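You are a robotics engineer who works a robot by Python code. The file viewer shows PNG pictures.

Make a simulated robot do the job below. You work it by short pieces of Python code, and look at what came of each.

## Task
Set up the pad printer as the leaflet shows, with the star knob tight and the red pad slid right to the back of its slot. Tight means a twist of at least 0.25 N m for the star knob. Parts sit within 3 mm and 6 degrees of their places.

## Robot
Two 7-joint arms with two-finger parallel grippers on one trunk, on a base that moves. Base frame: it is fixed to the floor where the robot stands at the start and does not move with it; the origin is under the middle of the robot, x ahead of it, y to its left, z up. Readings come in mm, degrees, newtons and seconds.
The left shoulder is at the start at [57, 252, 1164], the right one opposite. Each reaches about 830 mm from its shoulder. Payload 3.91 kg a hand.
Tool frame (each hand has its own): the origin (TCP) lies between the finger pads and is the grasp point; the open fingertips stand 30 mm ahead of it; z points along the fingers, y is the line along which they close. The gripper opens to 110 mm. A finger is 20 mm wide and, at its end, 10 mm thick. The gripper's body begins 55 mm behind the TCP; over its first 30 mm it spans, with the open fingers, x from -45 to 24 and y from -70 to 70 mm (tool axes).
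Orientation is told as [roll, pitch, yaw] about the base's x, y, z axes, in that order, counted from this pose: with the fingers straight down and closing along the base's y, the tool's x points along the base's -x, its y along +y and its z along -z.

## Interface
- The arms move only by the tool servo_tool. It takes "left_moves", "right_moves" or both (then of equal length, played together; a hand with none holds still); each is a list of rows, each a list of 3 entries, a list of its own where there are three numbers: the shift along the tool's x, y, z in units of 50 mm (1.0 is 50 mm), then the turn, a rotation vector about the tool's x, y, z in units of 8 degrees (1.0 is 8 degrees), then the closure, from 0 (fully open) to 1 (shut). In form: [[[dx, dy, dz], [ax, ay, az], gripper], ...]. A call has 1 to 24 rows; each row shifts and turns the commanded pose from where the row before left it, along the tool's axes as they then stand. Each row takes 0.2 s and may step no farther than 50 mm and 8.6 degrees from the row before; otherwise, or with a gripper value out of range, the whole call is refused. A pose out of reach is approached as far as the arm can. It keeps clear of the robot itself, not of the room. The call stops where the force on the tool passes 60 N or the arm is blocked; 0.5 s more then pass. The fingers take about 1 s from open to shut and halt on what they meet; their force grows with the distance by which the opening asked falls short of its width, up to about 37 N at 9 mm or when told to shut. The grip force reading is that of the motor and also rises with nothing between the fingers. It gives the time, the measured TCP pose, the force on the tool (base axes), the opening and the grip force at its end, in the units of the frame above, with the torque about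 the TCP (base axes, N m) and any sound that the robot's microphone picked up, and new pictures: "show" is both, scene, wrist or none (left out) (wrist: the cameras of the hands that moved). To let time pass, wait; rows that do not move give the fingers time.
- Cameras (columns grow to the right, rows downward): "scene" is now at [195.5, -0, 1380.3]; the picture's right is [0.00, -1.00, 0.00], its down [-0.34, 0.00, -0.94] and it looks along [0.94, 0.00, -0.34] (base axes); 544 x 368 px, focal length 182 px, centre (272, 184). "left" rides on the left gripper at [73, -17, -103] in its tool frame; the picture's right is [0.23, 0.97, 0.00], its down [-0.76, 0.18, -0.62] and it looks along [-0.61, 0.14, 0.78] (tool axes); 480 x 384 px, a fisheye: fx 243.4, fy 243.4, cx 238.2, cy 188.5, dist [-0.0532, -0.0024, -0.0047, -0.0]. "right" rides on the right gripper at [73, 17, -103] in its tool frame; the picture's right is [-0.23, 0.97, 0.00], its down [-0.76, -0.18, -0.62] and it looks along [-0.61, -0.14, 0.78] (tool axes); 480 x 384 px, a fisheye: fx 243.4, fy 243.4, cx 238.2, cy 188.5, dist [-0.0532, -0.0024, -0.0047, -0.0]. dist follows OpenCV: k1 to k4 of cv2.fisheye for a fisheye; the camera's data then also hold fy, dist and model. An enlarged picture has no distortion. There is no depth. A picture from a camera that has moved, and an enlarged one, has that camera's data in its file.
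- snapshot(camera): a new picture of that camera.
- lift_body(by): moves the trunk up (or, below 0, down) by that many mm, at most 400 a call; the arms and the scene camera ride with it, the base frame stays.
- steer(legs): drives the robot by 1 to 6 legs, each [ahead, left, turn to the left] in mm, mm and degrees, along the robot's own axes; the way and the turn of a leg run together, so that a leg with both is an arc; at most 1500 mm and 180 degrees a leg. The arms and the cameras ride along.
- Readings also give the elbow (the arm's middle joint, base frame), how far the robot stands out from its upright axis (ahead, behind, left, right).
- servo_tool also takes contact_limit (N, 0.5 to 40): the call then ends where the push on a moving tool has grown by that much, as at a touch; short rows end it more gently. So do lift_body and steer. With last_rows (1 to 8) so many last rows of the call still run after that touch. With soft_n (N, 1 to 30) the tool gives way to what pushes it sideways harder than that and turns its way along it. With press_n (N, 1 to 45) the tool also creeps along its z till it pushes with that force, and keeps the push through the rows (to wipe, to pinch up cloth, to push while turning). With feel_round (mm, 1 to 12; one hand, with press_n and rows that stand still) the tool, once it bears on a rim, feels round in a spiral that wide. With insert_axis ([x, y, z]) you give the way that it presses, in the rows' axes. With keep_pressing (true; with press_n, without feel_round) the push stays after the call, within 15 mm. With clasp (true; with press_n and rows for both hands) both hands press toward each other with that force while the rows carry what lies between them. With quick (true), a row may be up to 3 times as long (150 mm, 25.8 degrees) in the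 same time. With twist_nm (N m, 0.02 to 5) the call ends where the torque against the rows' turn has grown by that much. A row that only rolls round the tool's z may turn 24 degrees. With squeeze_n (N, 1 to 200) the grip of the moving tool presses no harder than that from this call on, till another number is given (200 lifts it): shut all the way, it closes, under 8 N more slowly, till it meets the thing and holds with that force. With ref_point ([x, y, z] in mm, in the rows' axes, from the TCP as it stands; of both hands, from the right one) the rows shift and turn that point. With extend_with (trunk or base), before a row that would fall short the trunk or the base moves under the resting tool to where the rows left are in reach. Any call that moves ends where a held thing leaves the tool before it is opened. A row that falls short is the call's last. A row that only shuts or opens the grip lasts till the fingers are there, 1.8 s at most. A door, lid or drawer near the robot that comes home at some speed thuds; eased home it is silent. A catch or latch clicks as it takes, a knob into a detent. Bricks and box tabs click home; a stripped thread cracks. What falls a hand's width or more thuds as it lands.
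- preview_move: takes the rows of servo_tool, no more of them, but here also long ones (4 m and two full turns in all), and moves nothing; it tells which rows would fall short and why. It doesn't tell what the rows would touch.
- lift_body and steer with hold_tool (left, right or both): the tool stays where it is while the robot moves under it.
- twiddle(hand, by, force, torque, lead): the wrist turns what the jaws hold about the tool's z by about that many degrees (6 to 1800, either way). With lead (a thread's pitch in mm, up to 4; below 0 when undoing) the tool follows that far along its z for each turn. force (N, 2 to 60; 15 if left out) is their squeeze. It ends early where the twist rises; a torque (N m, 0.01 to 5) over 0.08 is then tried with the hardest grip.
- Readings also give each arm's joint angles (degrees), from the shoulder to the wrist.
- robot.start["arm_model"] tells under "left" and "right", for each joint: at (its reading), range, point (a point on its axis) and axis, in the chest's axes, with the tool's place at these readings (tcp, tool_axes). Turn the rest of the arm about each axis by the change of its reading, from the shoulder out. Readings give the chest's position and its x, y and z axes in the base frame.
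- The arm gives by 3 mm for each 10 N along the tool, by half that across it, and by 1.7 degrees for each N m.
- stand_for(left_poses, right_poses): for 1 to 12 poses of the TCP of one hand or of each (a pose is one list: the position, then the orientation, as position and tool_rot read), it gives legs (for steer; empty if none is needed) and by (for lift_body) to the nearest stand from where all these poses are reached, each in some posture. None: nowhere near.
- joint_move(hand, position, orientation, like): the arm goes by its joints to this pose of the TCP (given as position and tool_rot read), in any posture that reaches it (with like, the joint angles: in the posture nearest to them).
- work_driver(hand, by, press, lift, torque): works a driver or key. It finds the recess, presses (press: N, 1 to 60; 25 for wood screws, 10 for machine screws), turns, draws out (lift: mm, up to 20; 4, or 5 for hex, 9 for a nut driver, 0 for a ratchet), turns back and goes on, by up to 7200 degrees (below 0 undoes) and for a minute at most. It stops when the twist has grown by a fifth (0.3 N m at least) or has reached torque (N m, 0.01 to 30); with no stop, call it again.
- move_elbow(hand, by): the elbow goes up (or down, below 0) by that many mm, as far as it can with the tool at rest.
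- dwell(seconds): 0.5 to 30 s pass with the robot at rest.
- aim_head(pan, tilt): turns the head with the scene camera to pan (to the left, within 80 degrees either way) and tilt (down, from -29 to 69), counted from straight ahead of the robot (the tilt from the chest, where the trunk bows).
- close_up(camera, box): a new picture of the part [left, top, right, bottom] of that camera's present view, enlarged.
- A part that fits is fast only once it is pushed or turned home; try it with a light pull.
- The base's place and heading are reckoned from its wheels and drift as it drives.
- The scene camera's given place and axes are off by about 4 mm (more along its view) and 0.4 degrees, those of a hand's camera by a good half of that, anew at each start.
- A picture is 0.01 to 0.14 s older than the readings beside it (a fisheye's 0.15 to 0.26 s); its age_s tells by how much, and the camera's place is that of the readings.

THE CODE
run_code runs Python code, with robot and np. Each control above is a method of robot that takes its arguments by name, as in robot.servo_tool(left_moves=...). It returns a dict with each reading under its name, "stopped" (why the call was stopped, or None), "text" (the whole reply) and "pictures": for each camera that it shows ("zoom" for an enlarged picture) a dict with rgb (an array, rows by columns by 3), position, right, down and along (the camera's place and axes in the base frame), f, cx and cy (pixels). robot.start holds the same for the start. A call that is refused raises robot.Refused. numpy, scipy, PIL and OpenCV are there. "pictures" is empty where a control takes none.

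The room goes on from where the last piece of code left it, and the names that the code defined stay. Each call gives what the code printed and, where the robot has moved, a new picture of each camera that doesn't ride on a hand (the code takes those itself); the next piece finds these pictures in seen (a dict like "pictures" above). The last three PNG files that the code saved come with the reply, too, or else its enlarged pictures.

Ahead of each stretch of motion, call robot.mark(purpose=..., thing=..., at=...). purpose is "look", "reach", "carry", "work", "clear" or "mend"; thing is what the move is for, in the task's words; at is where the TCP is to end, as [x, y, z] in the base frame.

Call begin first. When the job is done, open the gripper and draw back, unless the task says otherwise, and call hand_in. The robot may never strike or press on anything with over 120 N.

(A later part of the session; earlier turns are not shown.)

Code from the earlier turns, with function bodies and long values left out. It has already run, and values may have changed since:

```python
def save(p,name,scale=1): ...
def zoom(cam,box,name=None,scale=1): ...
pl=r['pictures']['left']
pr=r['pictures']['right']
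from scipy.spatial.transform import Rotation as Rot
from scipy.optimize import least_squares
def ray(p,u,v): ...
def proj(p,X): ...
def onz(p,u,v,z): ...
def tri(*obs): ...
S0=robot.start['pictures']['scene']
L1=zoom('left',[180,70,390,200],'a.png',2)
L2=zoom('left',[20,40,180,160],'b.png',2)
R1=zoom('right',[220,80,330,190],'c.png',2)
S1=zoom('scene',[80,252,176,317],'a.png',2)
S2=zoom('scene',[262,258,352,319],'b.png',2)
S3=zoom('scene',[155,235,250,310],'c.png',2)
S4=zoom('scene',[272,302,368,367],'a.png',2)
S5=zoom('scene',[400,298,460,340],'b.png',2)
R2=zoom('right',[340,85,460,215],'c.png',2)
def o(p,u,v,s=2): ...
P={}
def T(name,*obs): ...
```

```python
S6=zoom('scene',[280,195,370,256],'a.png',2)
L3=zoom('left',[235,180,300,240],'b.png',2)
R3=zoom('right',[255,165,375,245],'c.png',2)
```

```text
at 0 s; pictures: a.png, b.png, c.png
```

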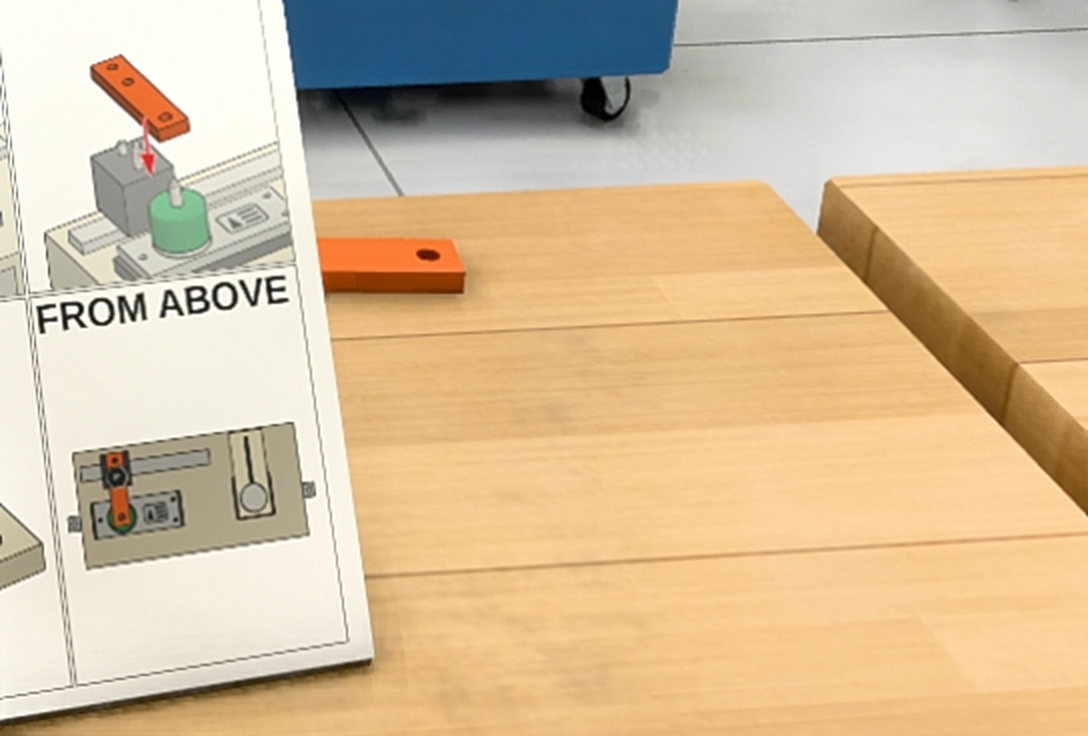

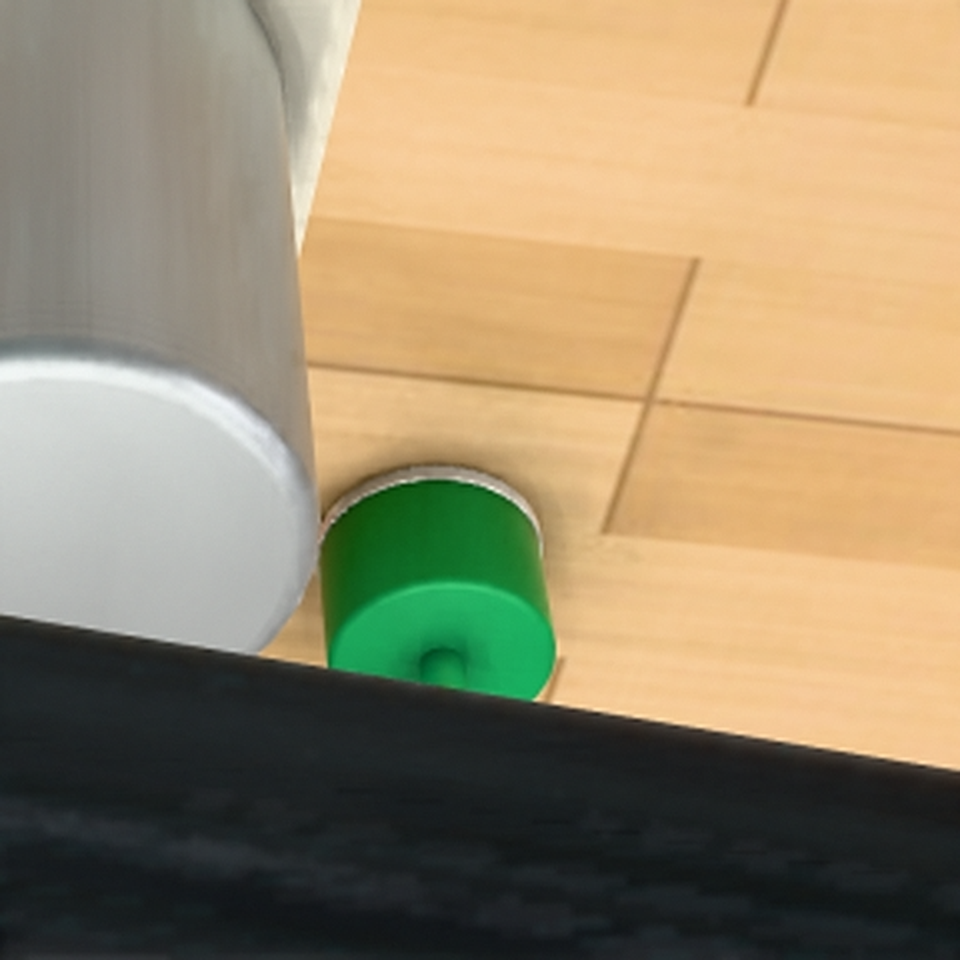

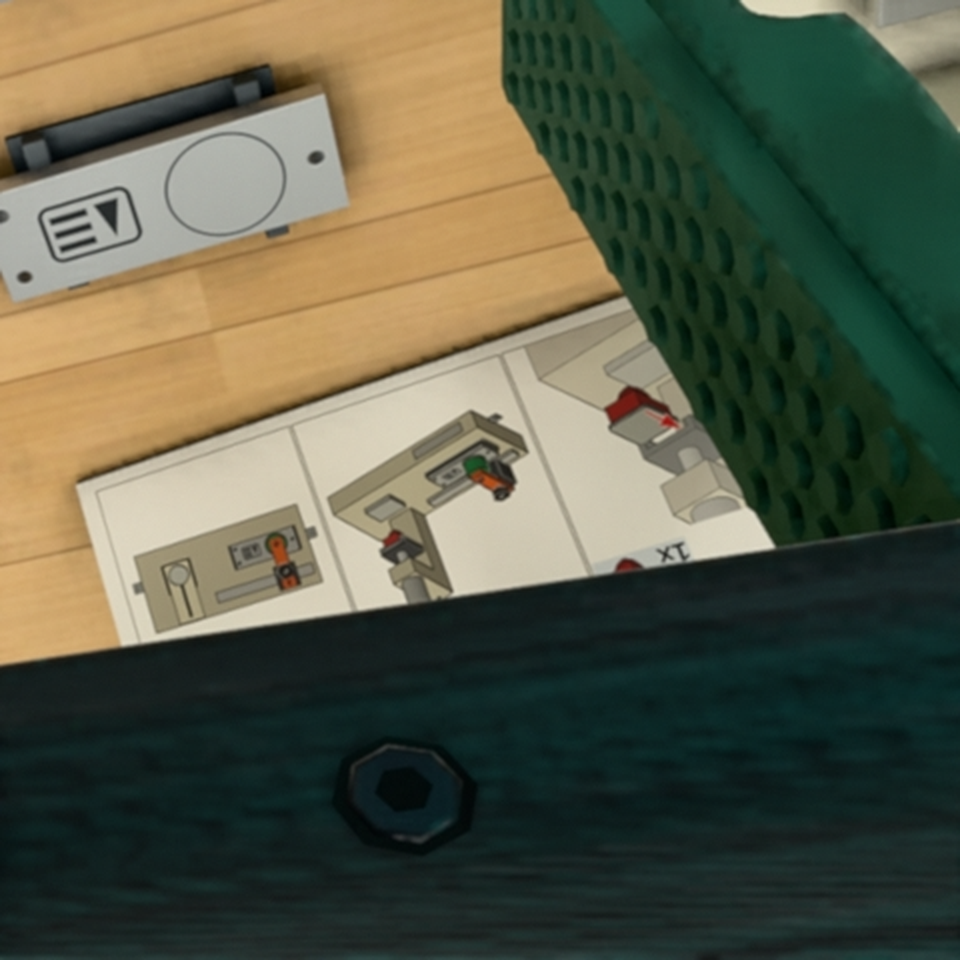

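```python
for p in (S0,S1,S2,S3,S4,S5,S6): p['cam']='scene'; p['stand']=0
for p in (pl,L1,L2,L3): p['cam']='left'; p['stand']=0
for p in (pr,R1,R2,R3): p['cam']='right'; p['stand']=0
OBS={}
def A(name,*obs): OBS.setdefault(name,[]).extend(obs)
A('pinL',o(S1,225,533),o(L1,673,581),o(R2,620,405))
A('pinRF',o(S1,769,551),o(L1,476,527),o(R2,403,442))
A('pinRB',o(S1,842,425),o(L1,458,578),o(R2,391,488))
A('bedFL',o(S1,72,679),o(L1,711,537),o(R2,652,353))
A('bedFR',o(S1,811,614),o(L1,456,502),o(R2,380,428))
A('bedBR',o(S1,925,402),o(L1,432,587),o(R2,360,502))
A('bedBL',o(S1,265,453),o(L1,668,618))
A('stud',o(S1,506,109),o(R2,603,548))
A('bpin',o(S1,586,70),o(R2,569,575))
A('blkFR',o(S1,592,217),o(R2,541,524))
A('blkFL',o(S1,392,231),o(R2,619,504))
A('blkBR',o(S1,709,67),o(R2,512,589))
A('holeL',o(S2,261,294),o(R1,637,732))
A('holeRF',o(S2,751,295),o(R1,281,798),o(L2,690,866))
A('holeRB',o(S2,704,195),o(R1,308,866),o(L2,699,894))
A('plFL',o(S2,247,392),o(R1,648,659))
A('plFR',o(S2,799,329),o(R1,250,779),o(L2,680,854))
A('plBR',o(S2,718,161),o(R1,297,894),o(L2,693,903))
A('plBL',o(S2,212,213),o(R1,676,785))
A('knob',o(S5,520,348),o(L2,368,684))
A('scr1',o(S4,514,521),o(R1,368,303))
A('scr2',o(S4,457,317),o(R1,397,416))
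A('padFL',o(S4,186,415),o(R1,631,279))
A('padFR',o(S4,440,387),o(R1,454,327))
A('padBL',o(S4,146,151),o(R1,655,436))
A('padBR',o(S4,374,129),o(R1,490,484))
A('slotFLtop',o(S3,336,326),o(L1,313,567),o(R2,346,545))
A('slotFRtop',o(S3,613,307),o(L1,171,555),o(R2,224,574))
A('anvFL',o(S3,415,668),o(L1,298,472),o(R2,224,472))
A('anvFR',o(S3,672,647),o(L1,181,461),o(R2,123,497))
A('tab',o(S3,934,671),o(L1,75,461))
A('leafBR',o(S6,373,658),o(R3,77,484))
LEVEL=[['pinL','pinRF','pinRB'],['bedFL','bedFR','bedBR','bedBL'],['blkFR','blkFL','blkBR'],['holeL','holeRF','holeRB','plFL','plFR','plBR','plBL'],['padFL','padFR','padBL','padBR'],['slotFLtop','slotFRtop'],['anvFL','anvFR'],['scr1','scr2']]
CAL={c:np.zeros(6) for c in ('scene','left','right')}
def corr(p,c=None):
    c=CAL[p['cam']] if c is None else c
    R=np.array([p['right'],p['down'],p['along']]).T
    R2_=R@Rot.from_rotvec(np.radians(c[3:])).as_matrix()
    q=dict(p); q['position']=np.array(p['position'])+R@c[:3]; q['right'],q['down'],q['along']=R2_.T
    return q
def BA(verbose=True):
    names=list(OBS); cams=['scene','left','right']
    x0=np.concatenate([CAL[c] for c in cams]+[P[n] if n in P else tri(*OBS[n])[0] for n in names])
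    def f(x):
        cal={c:x[6*i:6*i+6] for i,c in enumerate(cams)}; X={n:x[18+3*i:21+3*i] for i,n in enumerate(names)}
        r=[]; cache={}
        for n in names:
            for p,u,v in OBS[n]:
                if id(p) not in cache: cache[id(p)]=corr(p,cal[p['cam']])
                r+=list((proj(cache[id(p)],X[n])-[u,v])/0.8)
        for c in cams:
            k=1 if c=='scene' else 0.6
            r+=list(cal[c]/(k*np.array([3,3,5,.3,.3,.3])))
        for g in LEVEL:
            zs=np.array([X[n][2] for n in g]); r+=list((zs-zs.mean())/0.2)
        return np.array(r)
    s=least_squares(f,x0,loss='soft_l1')
    for i,c in enumerate(cams): CAL[c]=s.x[6*i:6*i+6]
    for i,n in enumerate(names): P[n]=s.x[18+3*i:21+3*i]
    if verbose:
        print(CAL,s.cost)
        for n in names: print(n,P[n],[round(float(np.linalg.norm(proj(corr(p),P[n])-[u,v])),1) for p,u,v in OBS[n]])
BA()
```

```text
{'scene': array([ 1.14,  0.83, -0.42,  0.11,  0.3 ,  0.08]), 'left': array([-0.12,  1.29, -0.95, -0.01,  0.13,  0.01]), 'right': array([ 0.25, -0.95,  0.49,  0.04, -0.06, -0.13])} 22.290094924439522
pinL [555.82 464.49 916.31] [0.0, 0.1, 0.1]
pinRF [550.52 330.99 916.31] [0.2, 0.2, 0.4]
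pinRB [584.47 334.03 916.31] [0.2, 0.5, 0.3]
bedFL [526.4  475.82 908.55] [0.1, 0.3, 0.3]
bedFR [540.74 316.9  908.57] [0.1, 1.0, 1.3]
bedBR [597.62 322.33 908.56] [0.3, 0.5, 0.8]
bedBL [583.66 481.3  908.56] [0.1, 0.2]
stud [622.8  429.71 981.73] [0.1, 0.2]
bpin [650.79 432.36 969.09] [0.1, 0.3]
blkFR [610.02 404.55 958.57] [0.4, 1.6]
blkFL [605.68 452.06 958.55] [0.3, 1.1]
blkBR [663.42 409.67 958.57] [0.2, 0.6]
holeL [654.63 -42.49 862.55] [0.2, 0.3]
holeRF [ 653.72 -178.11  862.54] [0.2, 0.2, 0.2]
holeRB [ 687.99 -173.77  862.55] [0.1, 0.1, 0.1]
plFL [624.14 -36.71 862.55] [0.1, 0.1]
plFR [ 642.64 -188.08  862.54] [0.1, 0.2, 0.7]
plBR [ 700.52 -180.96  862.56] [0.2, 0.5, 0.9]
plBL [682.1  -29.9  862.56] [0.3, 0.3]
knob [ 539.42 -436.1   859.96] [0.0, 0.2]
scr1 [ 479.7  -115.32  843.33] [0.1, 0.2]
scr2 [ 520.49 -111.57  843.33] [0.1, 0.3]
padFL [466.98 -40.42 902.41] [0.6, 2.8]
padFR [471.45 -93.09 902.42] [0.3, 0.6]
padBL [519.45 -36.19 902.41] [0.2, 0.2]
padBR [523.99 -88.61 902.43] [0.3, 0.4]
slotFLtop [ 545.5   219.05 1032.44] [0.5, 2.9, 1.3]
slotFRtop [ 551.65  152.26 1032.42] [0.3, 0.4, 0.2]
anvFL [548.88 219.98 908.56] [0.4, 3.1, 1.1]
anvFR [554.72 151.17 908.55] [0.3, 0.8, 1.3]
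tab [592.98  87.11 847.87] [0.1, 0.3]
leafBR [ 835.15 -171.9   846.18] [0.2, 0.3]
at 0 s; pictures: none, as the robot has not moved
```

```python
def oz(p,u,v,z,s=2): return onz(corr(p),u/s,v/s,z)
print('cup base front',oz(L3,432,465,840),'L',oz(L3,320,545,841),'R',oz(L3,543,545,841))
for h in (28,32,36): print('cup top',oz(L3,442,660,840+h),oz(L3,328,655,840+h),oz(L3,556,650,840+h))
print('bar bottom FR',oz(S6,465,292,840),'bottom at leaflet',oz(S6,324,292,840))
for h in (8,10,12): print(oz(S6,465,271,840+h),oz(S6,454,238,840+h),oz(S6,428,255,840+h))
print('table far right',oz(S6,765,181,840),oz(S6,315,200,840))
print('table front',oz(L1,130,152,840),oz(L1,950,282,840),oz(L2,250,570,840))
print('table left far',oz(R2,605,805,840),oz(R2,955,250,840))
print('leaflet bottom',oz(S3,740,292,842),oz(S6,373,660,842))
S7=zoom('scene',[160,170,320,278],'a.png',2)
for n,(u,v) in dict(BRtop=(302,180)).items(): 
    o_,d_=ray(corr(S0),u,v)
    for x in (860,880,900,920,940): print(n,o_+d_*(x-o_[0])/d_[0])
print('cyl top',tri(o(corr(L1),233,835),o(corr(R2),470,755),(corr(S0),191,209)))
print('base corners',tri(o(corr(L1),768,462),o(corr(R2),700,264)),tri(o(corr(L1),90,365),o(corr(R2),38,458)))
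```

```text
cup base front [865.56 343.47 840.  ] L [894.22 325.9  841.  ] R [882.73 374.86 841.  ]
cup top [896.83 352.92 868.  ] [901.05 327.95 868.  ] [888.04 376.42 868.  ]
cup top [892.83 351.29 872.  ] [897.02 326.51 872.  ] [884.1  374.62 872.  ]
cup top [888.83 349.66 876.  ] [892.98 325.07 876.  ] [880.17 372.81 876.  ]
bar bottom FR [1094.36 -268.93  840.  ] bottom at leaflet [1094.67 -202.82  840.  ]
[1099.86 -269.58  848.  ] [1130.84 -271.85  848.  ] [1114.74 -255.58  848.  ]
[1096.46 -268.57  850.  ] [1127.32 -270.83  850.  ] [1111.28 -254.62  850.  ]
[1093.05 -267.56  852.  ] [1123.8  -269.81  852.  ] [1107.82 -253.66  852.  ]
table far right [1202.87 -450.41  840.  ] [1183.7 -214.7  840. ]
table front [421.74  94.89 840.  ] [374.48 568.3  840.  ] [ 475.8  -507.95  840.  ]
table left far [1095.6   769.22  840.  ] [531.48 718.43 840.  ]
leaflet bottom [754.75 188.24 842.  ] [ 838.95 -173.07  842.  ]
BRtop [ 860.   -120.48 1153.85]
BRtop [ 880.   -124.06 1147.06]
BRtop [ 900.   -127.65 1140.27]
BRtop [ 920.   -131.24 1133.48]
BRtop [ 940.   -134.83 1126.69]
cyl top (array([ 580.31,  188.55, 1177.53]), [0.4, 0.7, 0.9])
base corners (array([480.6 , 492.54, 893.38]), [0.3, 0.3]) (array([517.63,  93.14, 891.13]), [1.6, 1.6])
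at 0 s; pictures: a.png
```

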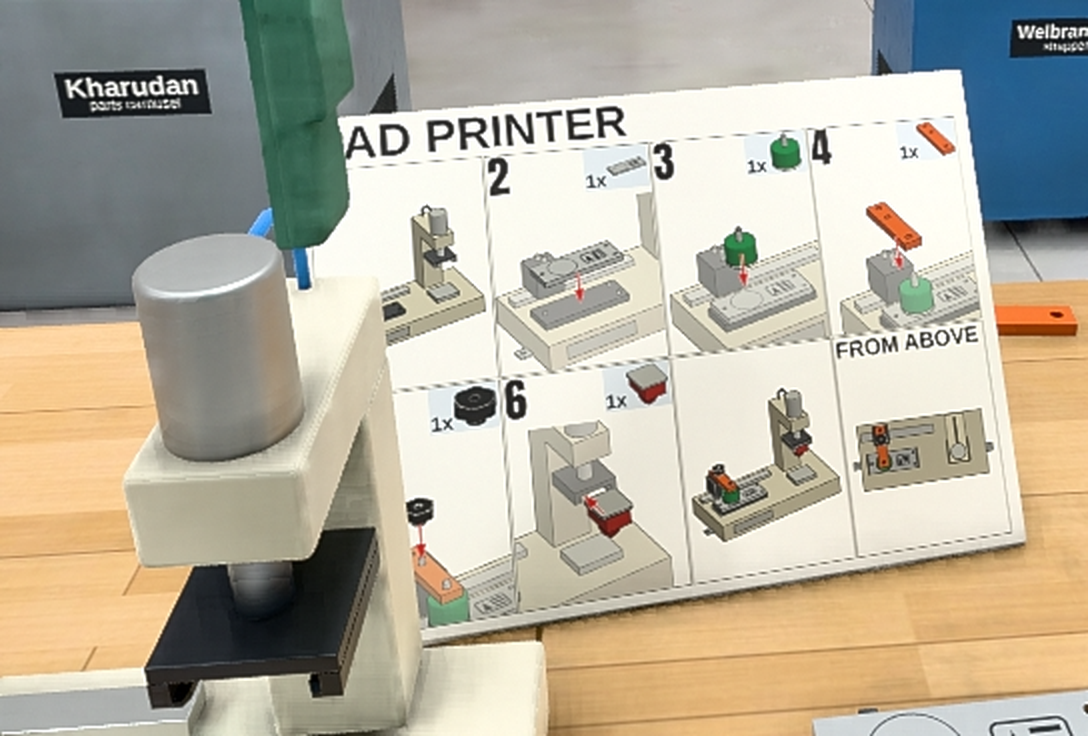

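```python
R0=np.diag([-1.,1,-1])
def RM(rpy): return Rot.from_euler('xyz',rpy,degrees=True).as_matrix()@R0
def RPY(R): return Rot.from_matrix(R@R0.T).as_euler('xyz',degrees=True)
def sf(hand,*poses):
    r=robot.stand_for(**{hand+'_poses':[list(map(float,p)) for p in poses]}); print(hand,poses,'->',r['text'] if r else r)
for h in ('left','right'):
    for yaw in (-85,95):
        sf(h,[662,-108,885,0,0,yaw])
        sf(h,[562,385,940,0,0,yaw])
        sf(h,[1108,-205,872,0,0,yaw])
    sf(h,[887,350,875,0,0,0])
    sf(h,[539,-436,880,0,0,0])
```

```text
left ([662, -108, 885, 0, 0, -85],) -> legs: [[150.0, -150.0, 0.0]]
by: 0.0
left ([562, 385, 940, 0, 0, -85],) -> legs: []
by: -100.0
left ([1108, -205, 872, 0, 0, -85],) -> legs: None
by: None
left ([662, -108, 885, 0, 0, 95],) -> legs: [[150.0, -150.0, 0.0]]
by: 0.0
left ([562, 385, 940, 0, 0, 95],) -> legs: []
by: -100.0
left ([1108, -205, 872, 0, 0, 95],) -> legs: None
by: None
left ([887, 350, 875, 0, 0, 0],) -> legs: [[300.0, 75.0, 0.0]]
by: -100.0
left ([539, -436, 880, 0, 0, 0],) -> legs: [[225.0, -300.0, 0.0]]
by: 0.0
right ([662, -108, 885, 0, 0, -85],) -> legs: [[150.0, 0.0, 0.0]]
by: 0.0
right ([562, 385, 940, 0, 0, -85],) -> legs: [[225.0, 225.0, 0.0]]
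by: 0.0
right ([1108, -205, 872, 0, 0, -85],) -> legs: None
by: None
right ([662, -108, 885, 0, 0, 95],) -> legs: [[150.0, 0.0, 0.0]]
by: 0.0
right ([562, 385, 940, 0, 0, 95],) -> legs: [[225.0, 225.0, 0.0]]
by: 0.0
right ([1108, -205, 872, 0, 0, 95],) -> legs: None
by: None
right ([887, 350, 875, 0, 0, 0],) -> legs: [[225.0, 150.0, 0.0], [0.0, 0.0, 60.0]]
by: 0.0
right ([539, -436, 880, 0, 0, 0],) -> legs: []
by: -100.0
at 0 s; pictures: scene
```

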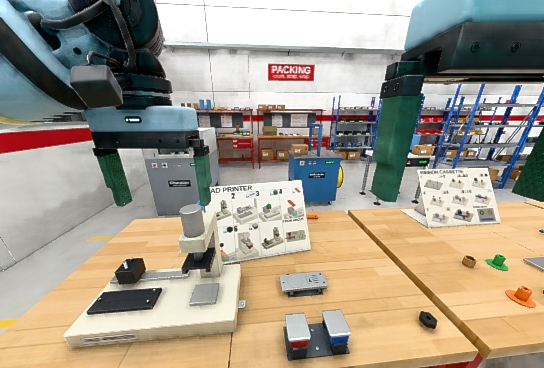

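```python
Ra=zoom('right',[90,0,330,150],'a.png',2)
La=zoom('left',[70,0,400,100],'b.png',2)
Sa=zoom('scene',[0,90,400,260],'c.png',2)
```

```text
at 0 s; pictures: a.png, b.png, c.png
```

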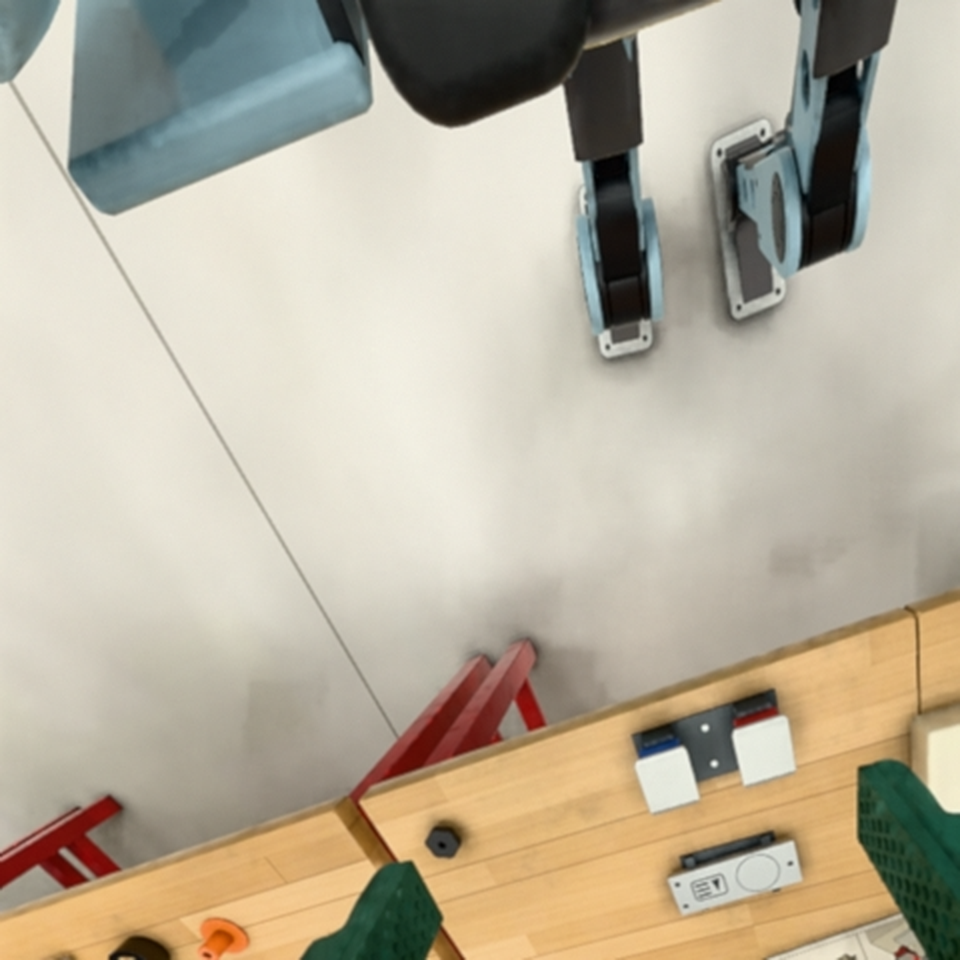

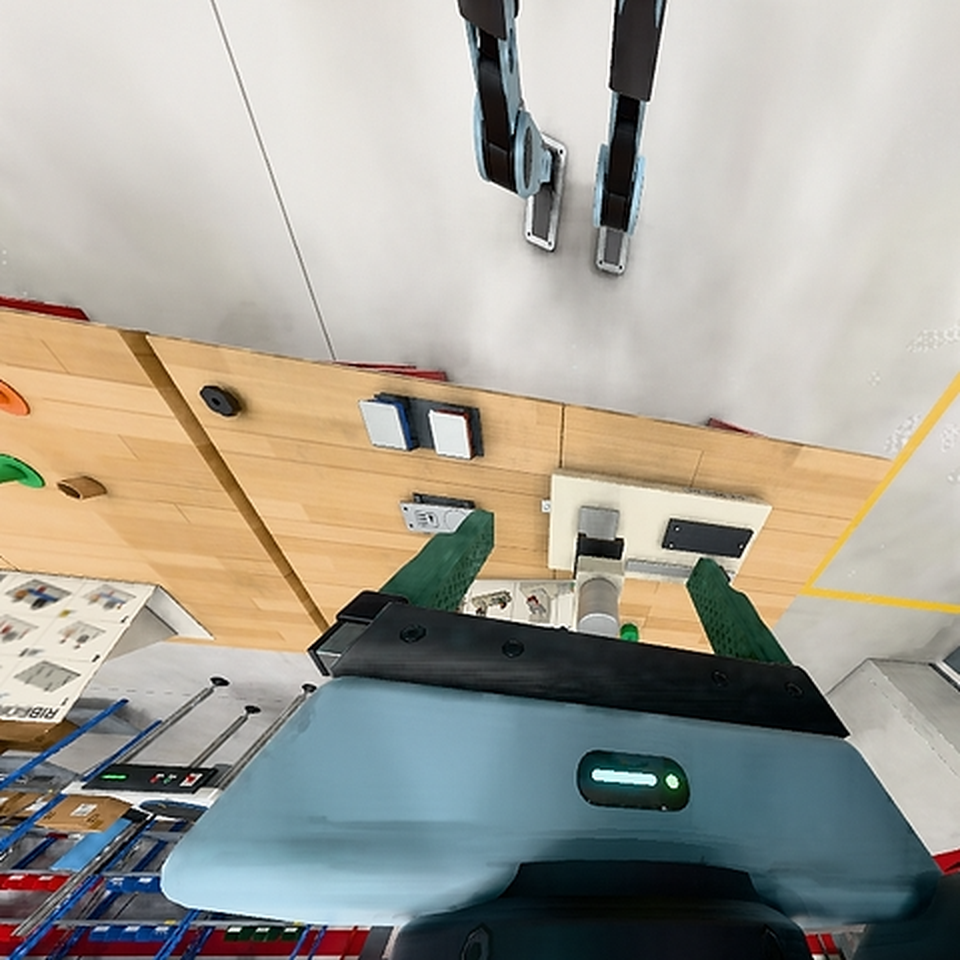

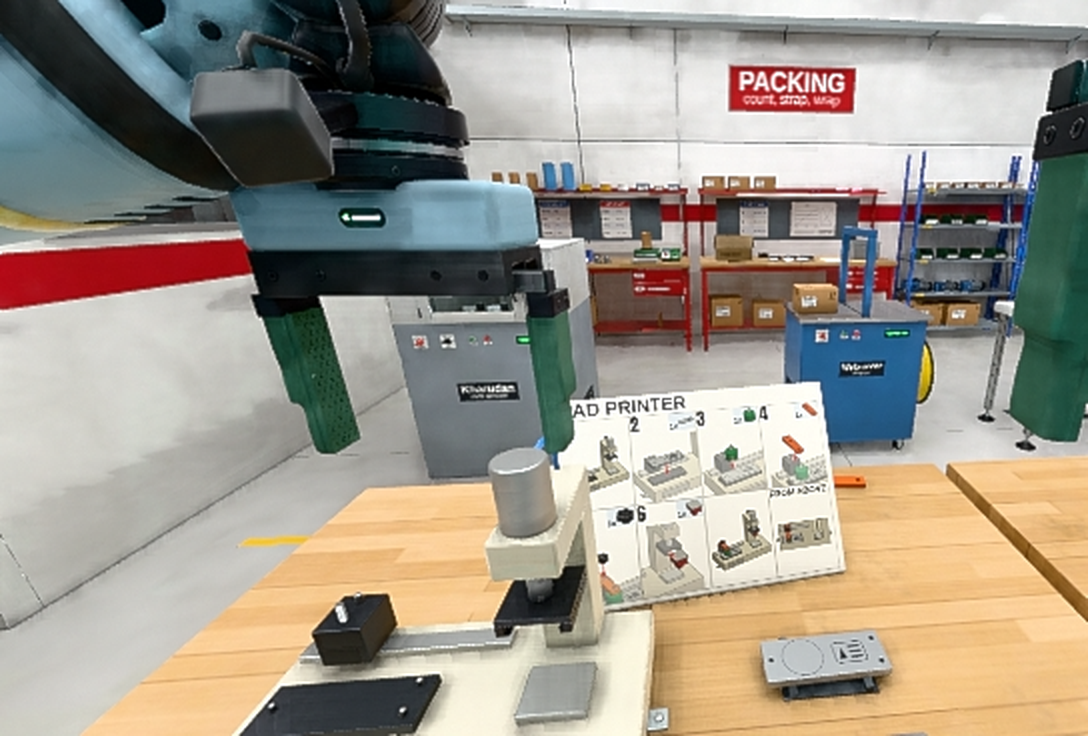

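```python
for p,c in ((Ra,'right'),(La,'left'),(Sa,'scene'),(S7,'scene')): p['cam']=c; p['stand']=0
def T2(*obs): return tri(*[(corr(p),u/2,v/2) for p,u,v in obs])
print('toeR',T2((Ra,626,355),(La,540,248)),'toeL',T2((Ra,760,313),(La,610,273)))
print('kneeR',T2((Ra,625,325),(La,505,187)),'kneeL',T2((Ra,822,262),(La,617,228)))
print('thighR cover end',T2((Ra,608,155),(La,490,35)),'L',T2((Ra,850,65),(La,630,95)))
print('leg R foot',oz(Ra,525,640,0),oz(Ra,480,658,0),'leg L foot',oz(R2,190,90,0))
for z in (800,900,1000,1100,1200): print(z,oz(Ra,450,125,z),oz(Ra,650,15,z),oz(Ra,600,45,z))
print('machines',oz(Sa,430,477,0),oz(Sa,835,445,0),oz(Sa,900,450,0),'wall',oz(Sa,0,630,0),oz(Sa,300,455,0))
Rb=zoom('right',[150,0,420,60],'a.png',2)
Lb=zoom('left',[90,0,400,50],'b.png',2)
```

```text
toeR (array([  91.27, -121.37,  -55.61]), [1.7, 1.7]) toeL (array([ 97.42, 119.98, -22.34]), [1.9, 1.9])
kneeR (array([ 114.27, -120.1 ,  399.31]), [0.4, 0.4]) kneeL (array([116.43, 122.7 , 409.93]), [1.5, 1.5])
thighR cover end (array([  16.45, -110.61,  535.  ]), [0.4, 0.4]) L (array([ 26.39, 110.81, 567.28]), [0.8, 0.8])
leg R foot [ 495.11 -456.72    0.  ] [ 507.64 -571.96    0.  ] leg L foot [406.99 632.57   0.  ]
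800 [  49.32 -219.45  800.  ] [ 38.83 -77.5  800.  ] [  42.22 -111.41  800.  ]
900 [  81.36 -206.57  900.  ] [ 72.48 -86.39 900.  ] [  75.34 -115.1   900.  ]
1000 [ 113.4  -193.69 1000.  ] [ 106.12  -95.28 1000.  ] [ 108.47 -118.79 1000.  ]
1100 [ 145.44 -180.8  1100.  ] [ 139.77 -104.17 1100.  ] [ 141.6  -122.48 1100.  ]
1200 [ 177.48 -167.92 1200.  ] [ 173.42 -113.06 1200.  ] [ 174.73 -126.16 1200.  ]
machines [2623.48 1700.53    0.  ] [3014.36 -616.81    0.  ] [ 2942.78 -1004.97     0.  ] wall [1558.61 2587.08    0.  ] [2892.15 2638.51    0.  ]
at 0 s; pictures: a.png, b.png
```

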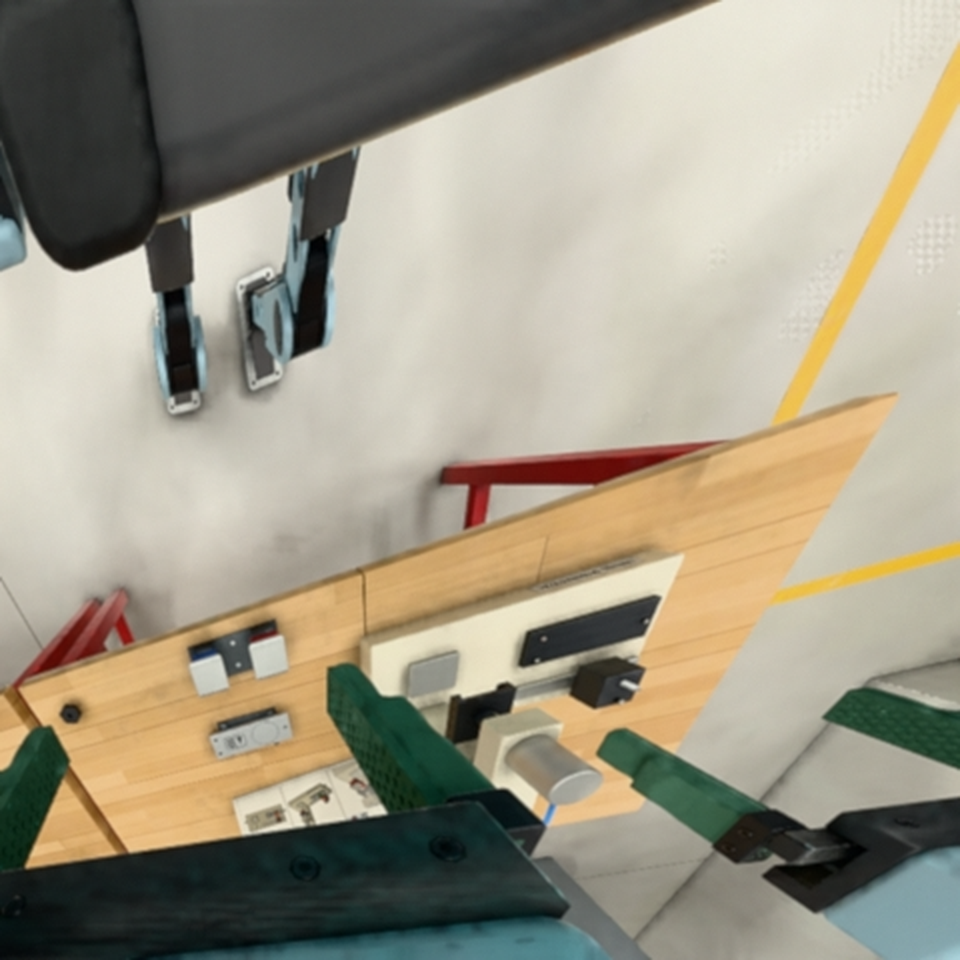

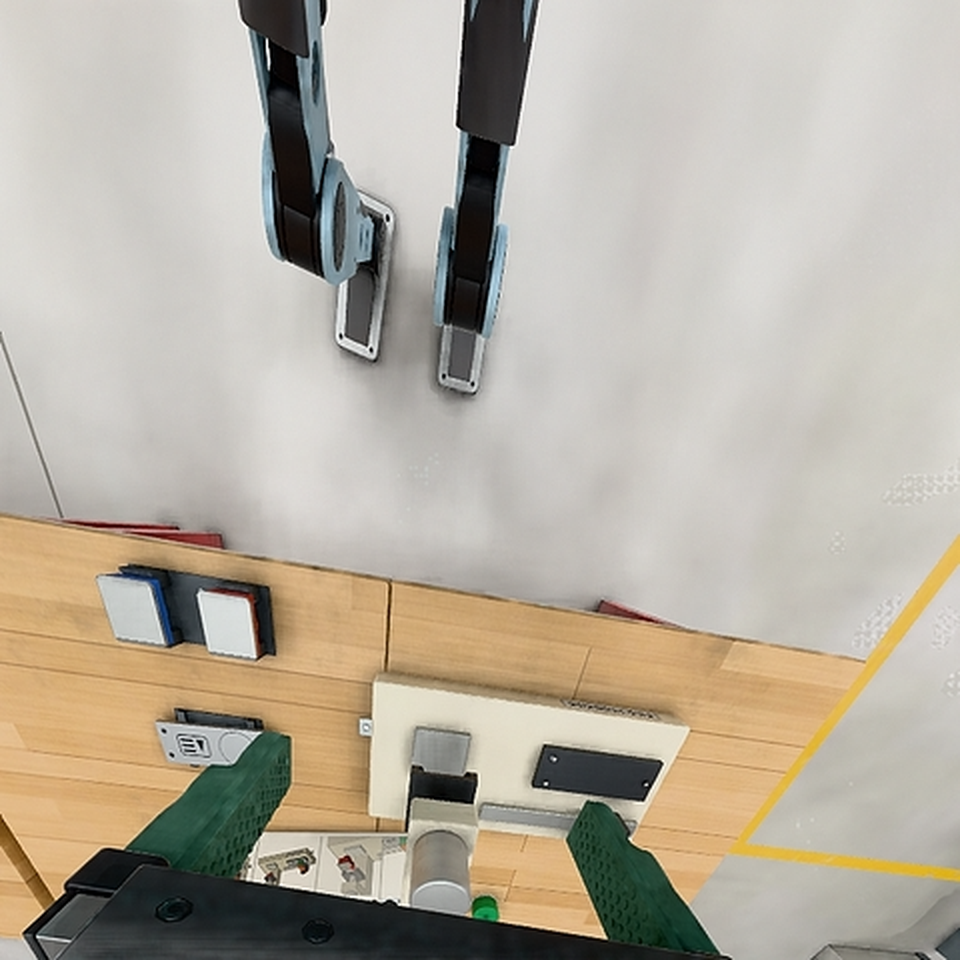

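```python
AM=robot.start['arm_model']
def FK(h,q):
    m=AM[h]; R=np.eye(3); t=np.zeros(3); pts=[]
    for i in range(7):
        p=np.array(m['point'][i]); a=np.array(m['axis'][i]); a=a/np.linalg.norm(a)
        pts.append(R@p+t)
        Ri=Rot.from_rotvec(a*np.radians(q[i]-m['at'][i])).as_matrix()
        t=t+R@(p-Ri@p); R=R@Ri
    return R@np.array(m['tcp'])+t, R@np.array(m['tool_axes']).T, np.array(pts)
C0=np.array(robot.start['chest position']); CA0=np.array(robot.start['chest axes']).T
print(CA0@FK('left',AM['left']['at'])[0]+C0, CA0@FK('left',AM['left']['at'])[1])
def Rz(a): return Rot.from_euler('z',a,degrees=True).as_matrix()
def chest(st,dz=0): return Rz(st[2])@C0+np.array([st[0],st[1],dz]), Rz(st[2])@CA0
def IK(h,st,pos,rpy,q0=None,dz=0,w=0.02):
    c,A_=chest(st,dz); p=A_.T@(np.array(pos)-c); R=A_.T@RM(rpy)
    q0=np.array(AM[h]['at'] if q0 is None else q0); rg=np.array(AM[h]['range'])
    def f(q):
        a,b,_=FK(h,q); return np.r_[a-p,np.degrees(Rot.from_matrix(b@R.T).as_rotvec())*3,w*(q-q0)]
    s=least_squares(f,np.clip(q0,rg[:,0]+1,rg[:,1]-1),bounds=(rg[:,0],rg[:,1]))
    pts=(A_@FK(h,s.x)[2].T).T+c
    return s.x,np.linalg.norm(s.fun[:6]),pts
def segd(a,b,pts):
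    d=b-a; t=np.clip((pts-a)@d/(d@d),0,1); return np.min(np.linalg.norm(pts-(a+t[:,None]*d),axis=1))
CYL=np.array([[580+28*np.cos(a),188+28*np.sin(a),z] for a in np.arange(0,6.3,.4) for z in range(900,1180,20)]+[[x,y,1195] for x in (620,660,700) for y in (195,)])
LEAF=np.array([np.array([839,-173,840])+s*np.array([-95,410,0])+t*np.array([100,35,290]) for s in np.linspace(0,1,20) for t in np.linspace(0,1,20)])
def test(h,st,pos,rpy,q0=None,dz=0):
    q,e,pts=IK(h,st,pos,rpy,q0,dz)
    cl=[min(segd(pts[1],pts[3],O),segd(pts[3],pts[5],O)) for O in (CYL,LEAF)]
    print(h,st,pos,rpy,'err %.1f'%e,'q',q.round(),'elb',pts[3].round(),'d %.0f'%np.linalg.norm(pts[5]-pts[1]),'cyl %.0f leaf %.0f'%tuple(cl)); return q
q=test('left',(100,-330,0),[664,-124,885],[0,0,97])
q=test('left',(240,200,0),[563,385,940],[0,0,95],q)
q=test('left',(240,200,0),[887,350,880],[0,0,30],q)
q=test('left',(270,200,0),[887,350,880],[0,0,30],q)
q=test('left',(240,200,0),[560,425,960],[0,0,5],q)
q=test('right',(332,-76,25),[1108,-209,872],[0,0,-90])
q=test('right',(90,540,-10),[605,428,990],[0,0,-175],q)
q=test('left',(200,-330,-15),[539,-436,880],[0,0,0])
q=test('left',(90,540,-10),[623,430,1020],[0,0,0],q)
```

```text
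[ 442.87  155.3  1288.5 ] [[-1. -0.  0.]
 [-0.  1. -0.]
 [-0. -0. -1.]]
left (100, -330, 0) [664, -124, 885] [0, 0, 97] err 0.0 q [ 111.   34. -101.   84.  -91.   77.  -33.] elb [ 448.   85. 1143.] d 517 cyl 138 leaf 230
left (240, 200, 0) [563, 385, 940] [0, 0, 95] err 0.0 q [ 116.   51. -100.  140.  -95.   84.    5.] elb [ 531.  690. 1167.] d 276 cyl 170 leaf 293
left (240, 200, 0) [887, 350, 880] [0, 0, 30] err 0.1 q [ 108.   14.  -96.   50.  -90.   80. -114.] elb [ 624.  504. 1123.] d 606 cyl 253 leaf 101
left (270, 200, 0) [887, 350, 880] [0, 0, 30] err 0.0 q [ 108.   20.  -97.   63.  -91.   80. -106.] elb [ 648.  537. 1126.] d 577 cyl 263 leaf 102
left (240, 200, 0) [560, 425, 960] [0, 0, 5] err 0.0 q [116.  60. -95. 142. -92.  87. -93.] elb [ 489.  725. 1166.] d 265 cyl 210 leaf 318
right (332, -76, 25) [1108, -209, 872] [0, 0, -90] err 0.0 q [ 111.   33. -114.   34.  -69.   74.  -67.] elb [ 823. -301. 1137.] d 630 cyl 446 leaf 119
right (90, 540, -10) [605, 428, 990] [0, 0, -175] err 0.0 q [ 138.    6. -122.   82.  -60.   67.   47.] elb [ 407.  216. 1284.] d 524 cyl 144 leaf 289
left (200, -330, -15) [539, -436, 880] [0, 0, 0] err 0.0 q [ 107.   11. -100.  112. -101.   82.  -64.] elb [ 647. -151. 1118.] d 410 cyl 298 leaf 266
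left (90, 540, -10) [623, 430, 1020] [0, 0, 0] err 0.0 q [ 118.    5.  -88.   71.  -87.   94. -104.] elb [ 518.  719. 1188.] d 557 cyl 224 leaf 283
at 0 s; pictures: none, as the robot has not moved
```

```python
from scipy.spatial.transform import Slerp
ST={'r':robot.start,'stand':0}
GR={'left':0.0,'right':0.0}
def upd(r,show=True,h=None):
    ST['r']={**ST['r'],**r}
    for c,p in r.get('pictures',{}).items():
        p['cam']=c; p['stand']=ST['stand']
    if show:
        if h:
            ls=[l for l in r['text'].split('\n') if not l.startswith(('right' if h=='left' else 'left')+'_') and not l.startswith(('chest axes','head pan','stands out','trunk travel'))]
            print('\n'.join(ls))
        else: print(r['text'])
    return r
def pose(h): return np.array(ST['r'][h+'_position'],float),RM(ST['r'][h+'_tool_rot'])
def snap(cam,name=None,scale=2):
    p=robot.snapshot(camera=cam)['pictures'][cam]; p['cam']=cam; p['stand']=ST['stand']
    if cam!='scene': p['tool']=pose(cam)
    if name: save(p,name,scale)
    return p
def zoom(cam,box,name=None,scale=2):
    z=robot.close_up(camera=cam,box=[int(round(b)) for b in box])['pictures']['zoom']; z['cam']=cam; z['stand']=ST['stand']
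    if cam!='scene': z['tool']=pose(cam)
    if name: save(z,name,scale)
    return z
def zoomat(cam,X,half,name=None,scale=2):
    p=snap(cam); u,v=proj(corr(p),X); H,W=p['rgb'].shape[:2]
    hv=half*(368/544 if cam=='scene' else 1)
    return zoom(cam,[max(0,u-half),max(0,v-hv),min(W,u+half),min(H,v+hv)],name,scale)
def clo(w): return float(np.clip(1-w/110,0,1))
def plan(h,keys,step=42,ang=8.0,blend=60,nmin=2,start=None,g0=None):
    """keys: (pos, rpy or matrix, closure or None); rounded corners, eased ends"""
    p0,R0_=start if start else pose(h)
    ps=[p0]+[np.array(k[0],float) for k in keys]
    Rs=[R0_]; gs=[GR[h] if g0 is None else g0]
    for k in keys:
        Rs.append(Rs[-1] if k[1] is None else (np.array(k[1]) if np.ndim(k[1])==2 else RM(k[1])))
        gs.append(gs[-1] if len(k)<3 or k[2] is None else k[2])
    rot=Rot.from_matrix(np.array(Rs)); n=len(ps)
    L=[max(np.linalg.norm(ps[i+1]-ps[i])/step,np.degrees((rot[i].inv()*rot[i+1]).magnitude())/ang,1e-3) for i in range(n-1)]
    s=np.r_[0,np.cumsum(L)]; sl=Slerp(s,rot); ps=np.array(ps)
    lin=lambda t:np.array([np.interp(t,s,ps[:,j]) for j in range(3)])
    def at(t):
        for i in range(1,n-1):
            b0=min(L[i-1]*.5,blend/max(np.linalg.norm(ps[i]-ps[i-1]),1e-6)*L[i-1]); b1=min(L[i]*.5,blend/max(np.linalg.norm(ps[i+1]-ps[i]),1e-6)*L[i])
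            if s[i]-b0<t<s[i]+b1:
                w=(t-s[i]+b0)/(2*b0) if t<s[i] else .5+(t-s[i])/(2*b1)
                return (1-w)**2*lin(s[i]-b0)+2*w*(1-w)*ps[i]+w*w*lin(s[i]+b1)
        return lin(t)
    N=max(nmin,int(np.ceil(s[-1]+1.3)))
    while True:
        wts=np.array([min(1,(i+.8)/2,(N-i-.4)/2.2) for i in range(N)])
        if (wts/wts.sum()*s[-1]).max()<=1.04: break
        N+=1
    ts=np.minimum(np.cumsum(wts)/wts.sum()*s[-1],s[-1])
    rows=[]; pc,Rc=p0,R0_
    for t in ts:
        p=at(t); R=sl(t).as_matrix()
        rows.append([(Rc.T@(p-pc)/50).tolist(),(np.degrees(Rot.from_matrix(Rc.T@R).as_rotvec())/8).tolist(),float(np.interp(t,s,gs))])
        pc,Rc=p,R
    return rows
def run(h,rows,quiet=False,**kw):
    for i in range(0,len(rows),24):
        r=robot.servo_tool(**{h+'_moves':rows[i:i+24]},**kw); GR[h]=rows[min(i+23,len(rows)-1)][2]
        upd(r,not quiet and (i+24>=len(rows) or bool(r['stopped'])),h)
        if r['stopped']: break
    return r
def go(h,keys,step=42,ang=8.0,blend=60,nmin=2,**kw): return run(h,plan(h,keys,step,ang,blend,nmin),**kw)
def prev(h,keys,**kw):
    rows=plan(h,keys,**kw); print(len(rows),'rows:',robot.preview_move(**{h+'_moves':rows[:24]})['text'])
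def still(g,n=1): return [[[0,0,0],[0,0,0],g]]*n
def leg(to,frm=None):
    x,y,a=frm if frm is not None else ST['r']['robot x, y, heading']
    d=Rz(-a)@np.array([to[0]-x,to[1]-y,0]); t=to[2]-a; th=np.radians(t)
    if abs(th)>1e-3:
        V=np.array([[np.sin(th),-(1-np.cos(th))],[1-np.cos(th),np.sin(th)]])/th; d=np.linalg.solve(V,d[:2])
    return [float(d[0]),float(d[1]),float(t)]
def drive(*tos,**kw):
    legs=[];frm=None
    for t in tos: legs.append(leg(t,frm)); frm=t
    ST['stand']+=1
    return upd(robot.steer(legs=legs,**kw))
robot.mark(purpose='reach',thing='printing plate',at=[664,-124,884])
r=drive((100,-330,0))
snap('left','a.png'); snap('right','b.png');
```

```text
t: 3.8
left_position: [540.5, -165.2, 1288.9]
left_tool_rot: [-0.2, 0.0, -0.7]
left_contact_force: [-0.1, -0.9, 0.6]
left_torque: [0.0, 0.01, 0.02]
left_gripper_width: 110.1
left_gripper_force: 0.1
left_joint angles: [147.5, 30.0, -81.3, 86.6, -60.0, 115.2, -114.2]
left_elbow: [407.6, 72.8, 1338.4]
right_position: [425.4, -471.9, 1350.2]
right_tool_rot: [0.0, 0.0, -0.6]
right_contact_force: [-0.8, 0.2, 0.2]
right_torque: [0.01, 0.02, -0.02]
right_gripper_width: 110.1
right_gripper_force: 0.0
right_joint angles: [162.9, 33.0, -83.3, 95.2, -42.0, 115.2, -103.9]
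right_elbow: [338.8, -726.8, 1385.2]
trunk travel left (down, up): [-425.0, 89.0]
robot x, y, heading: [97.3, -313.2, -0.7]
stands out: [492.0, 280.0, 464.0, 478.0]
chest position: [134.6, -317.1, 1171.5]
chest axes: [[0.9129, -0.0104, -0.408], [0.0116, 0.9999, 0.0003], [0.4079, -0.005, 0.913]]
head pan, tilt: [0.0, 20.1]
at 4 s; pictures: scene, a.png, b.png
```

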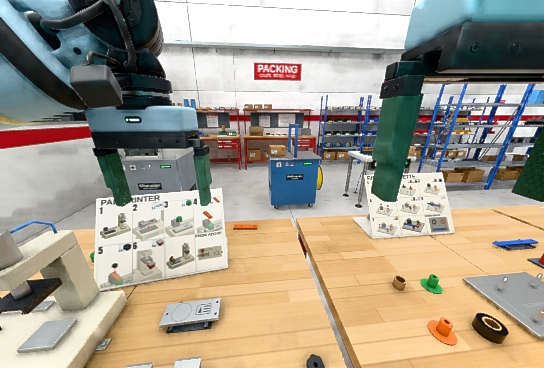

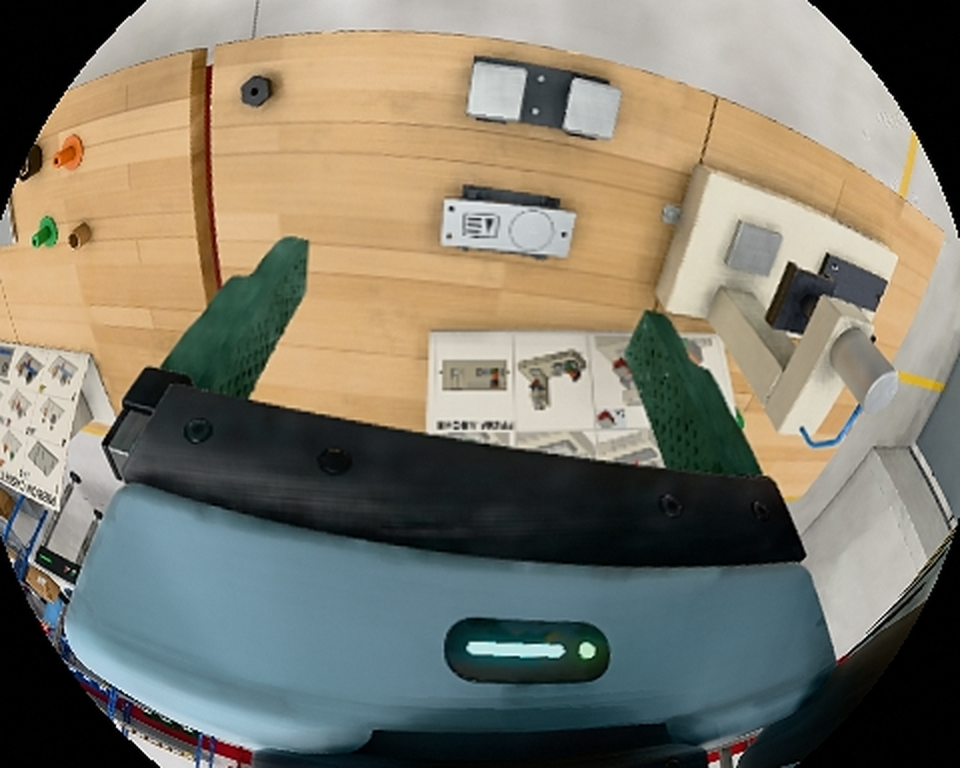

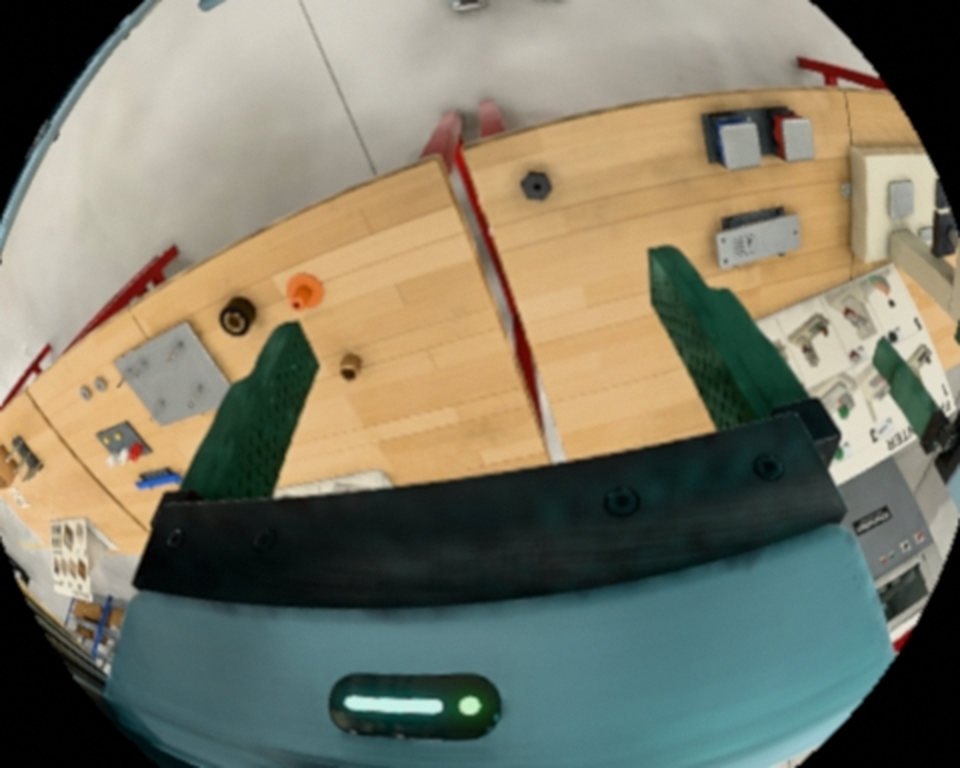

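```python
A1=zoom('scene',[85,182,245,295],'a.png')
A2=zoom('scene',[215,208,275,248],'b.png')
A3=zoom('left',[210,80,300,140],'c.png')
```

```text
at 4 s; pictures: a.png, b.png, c.png
```

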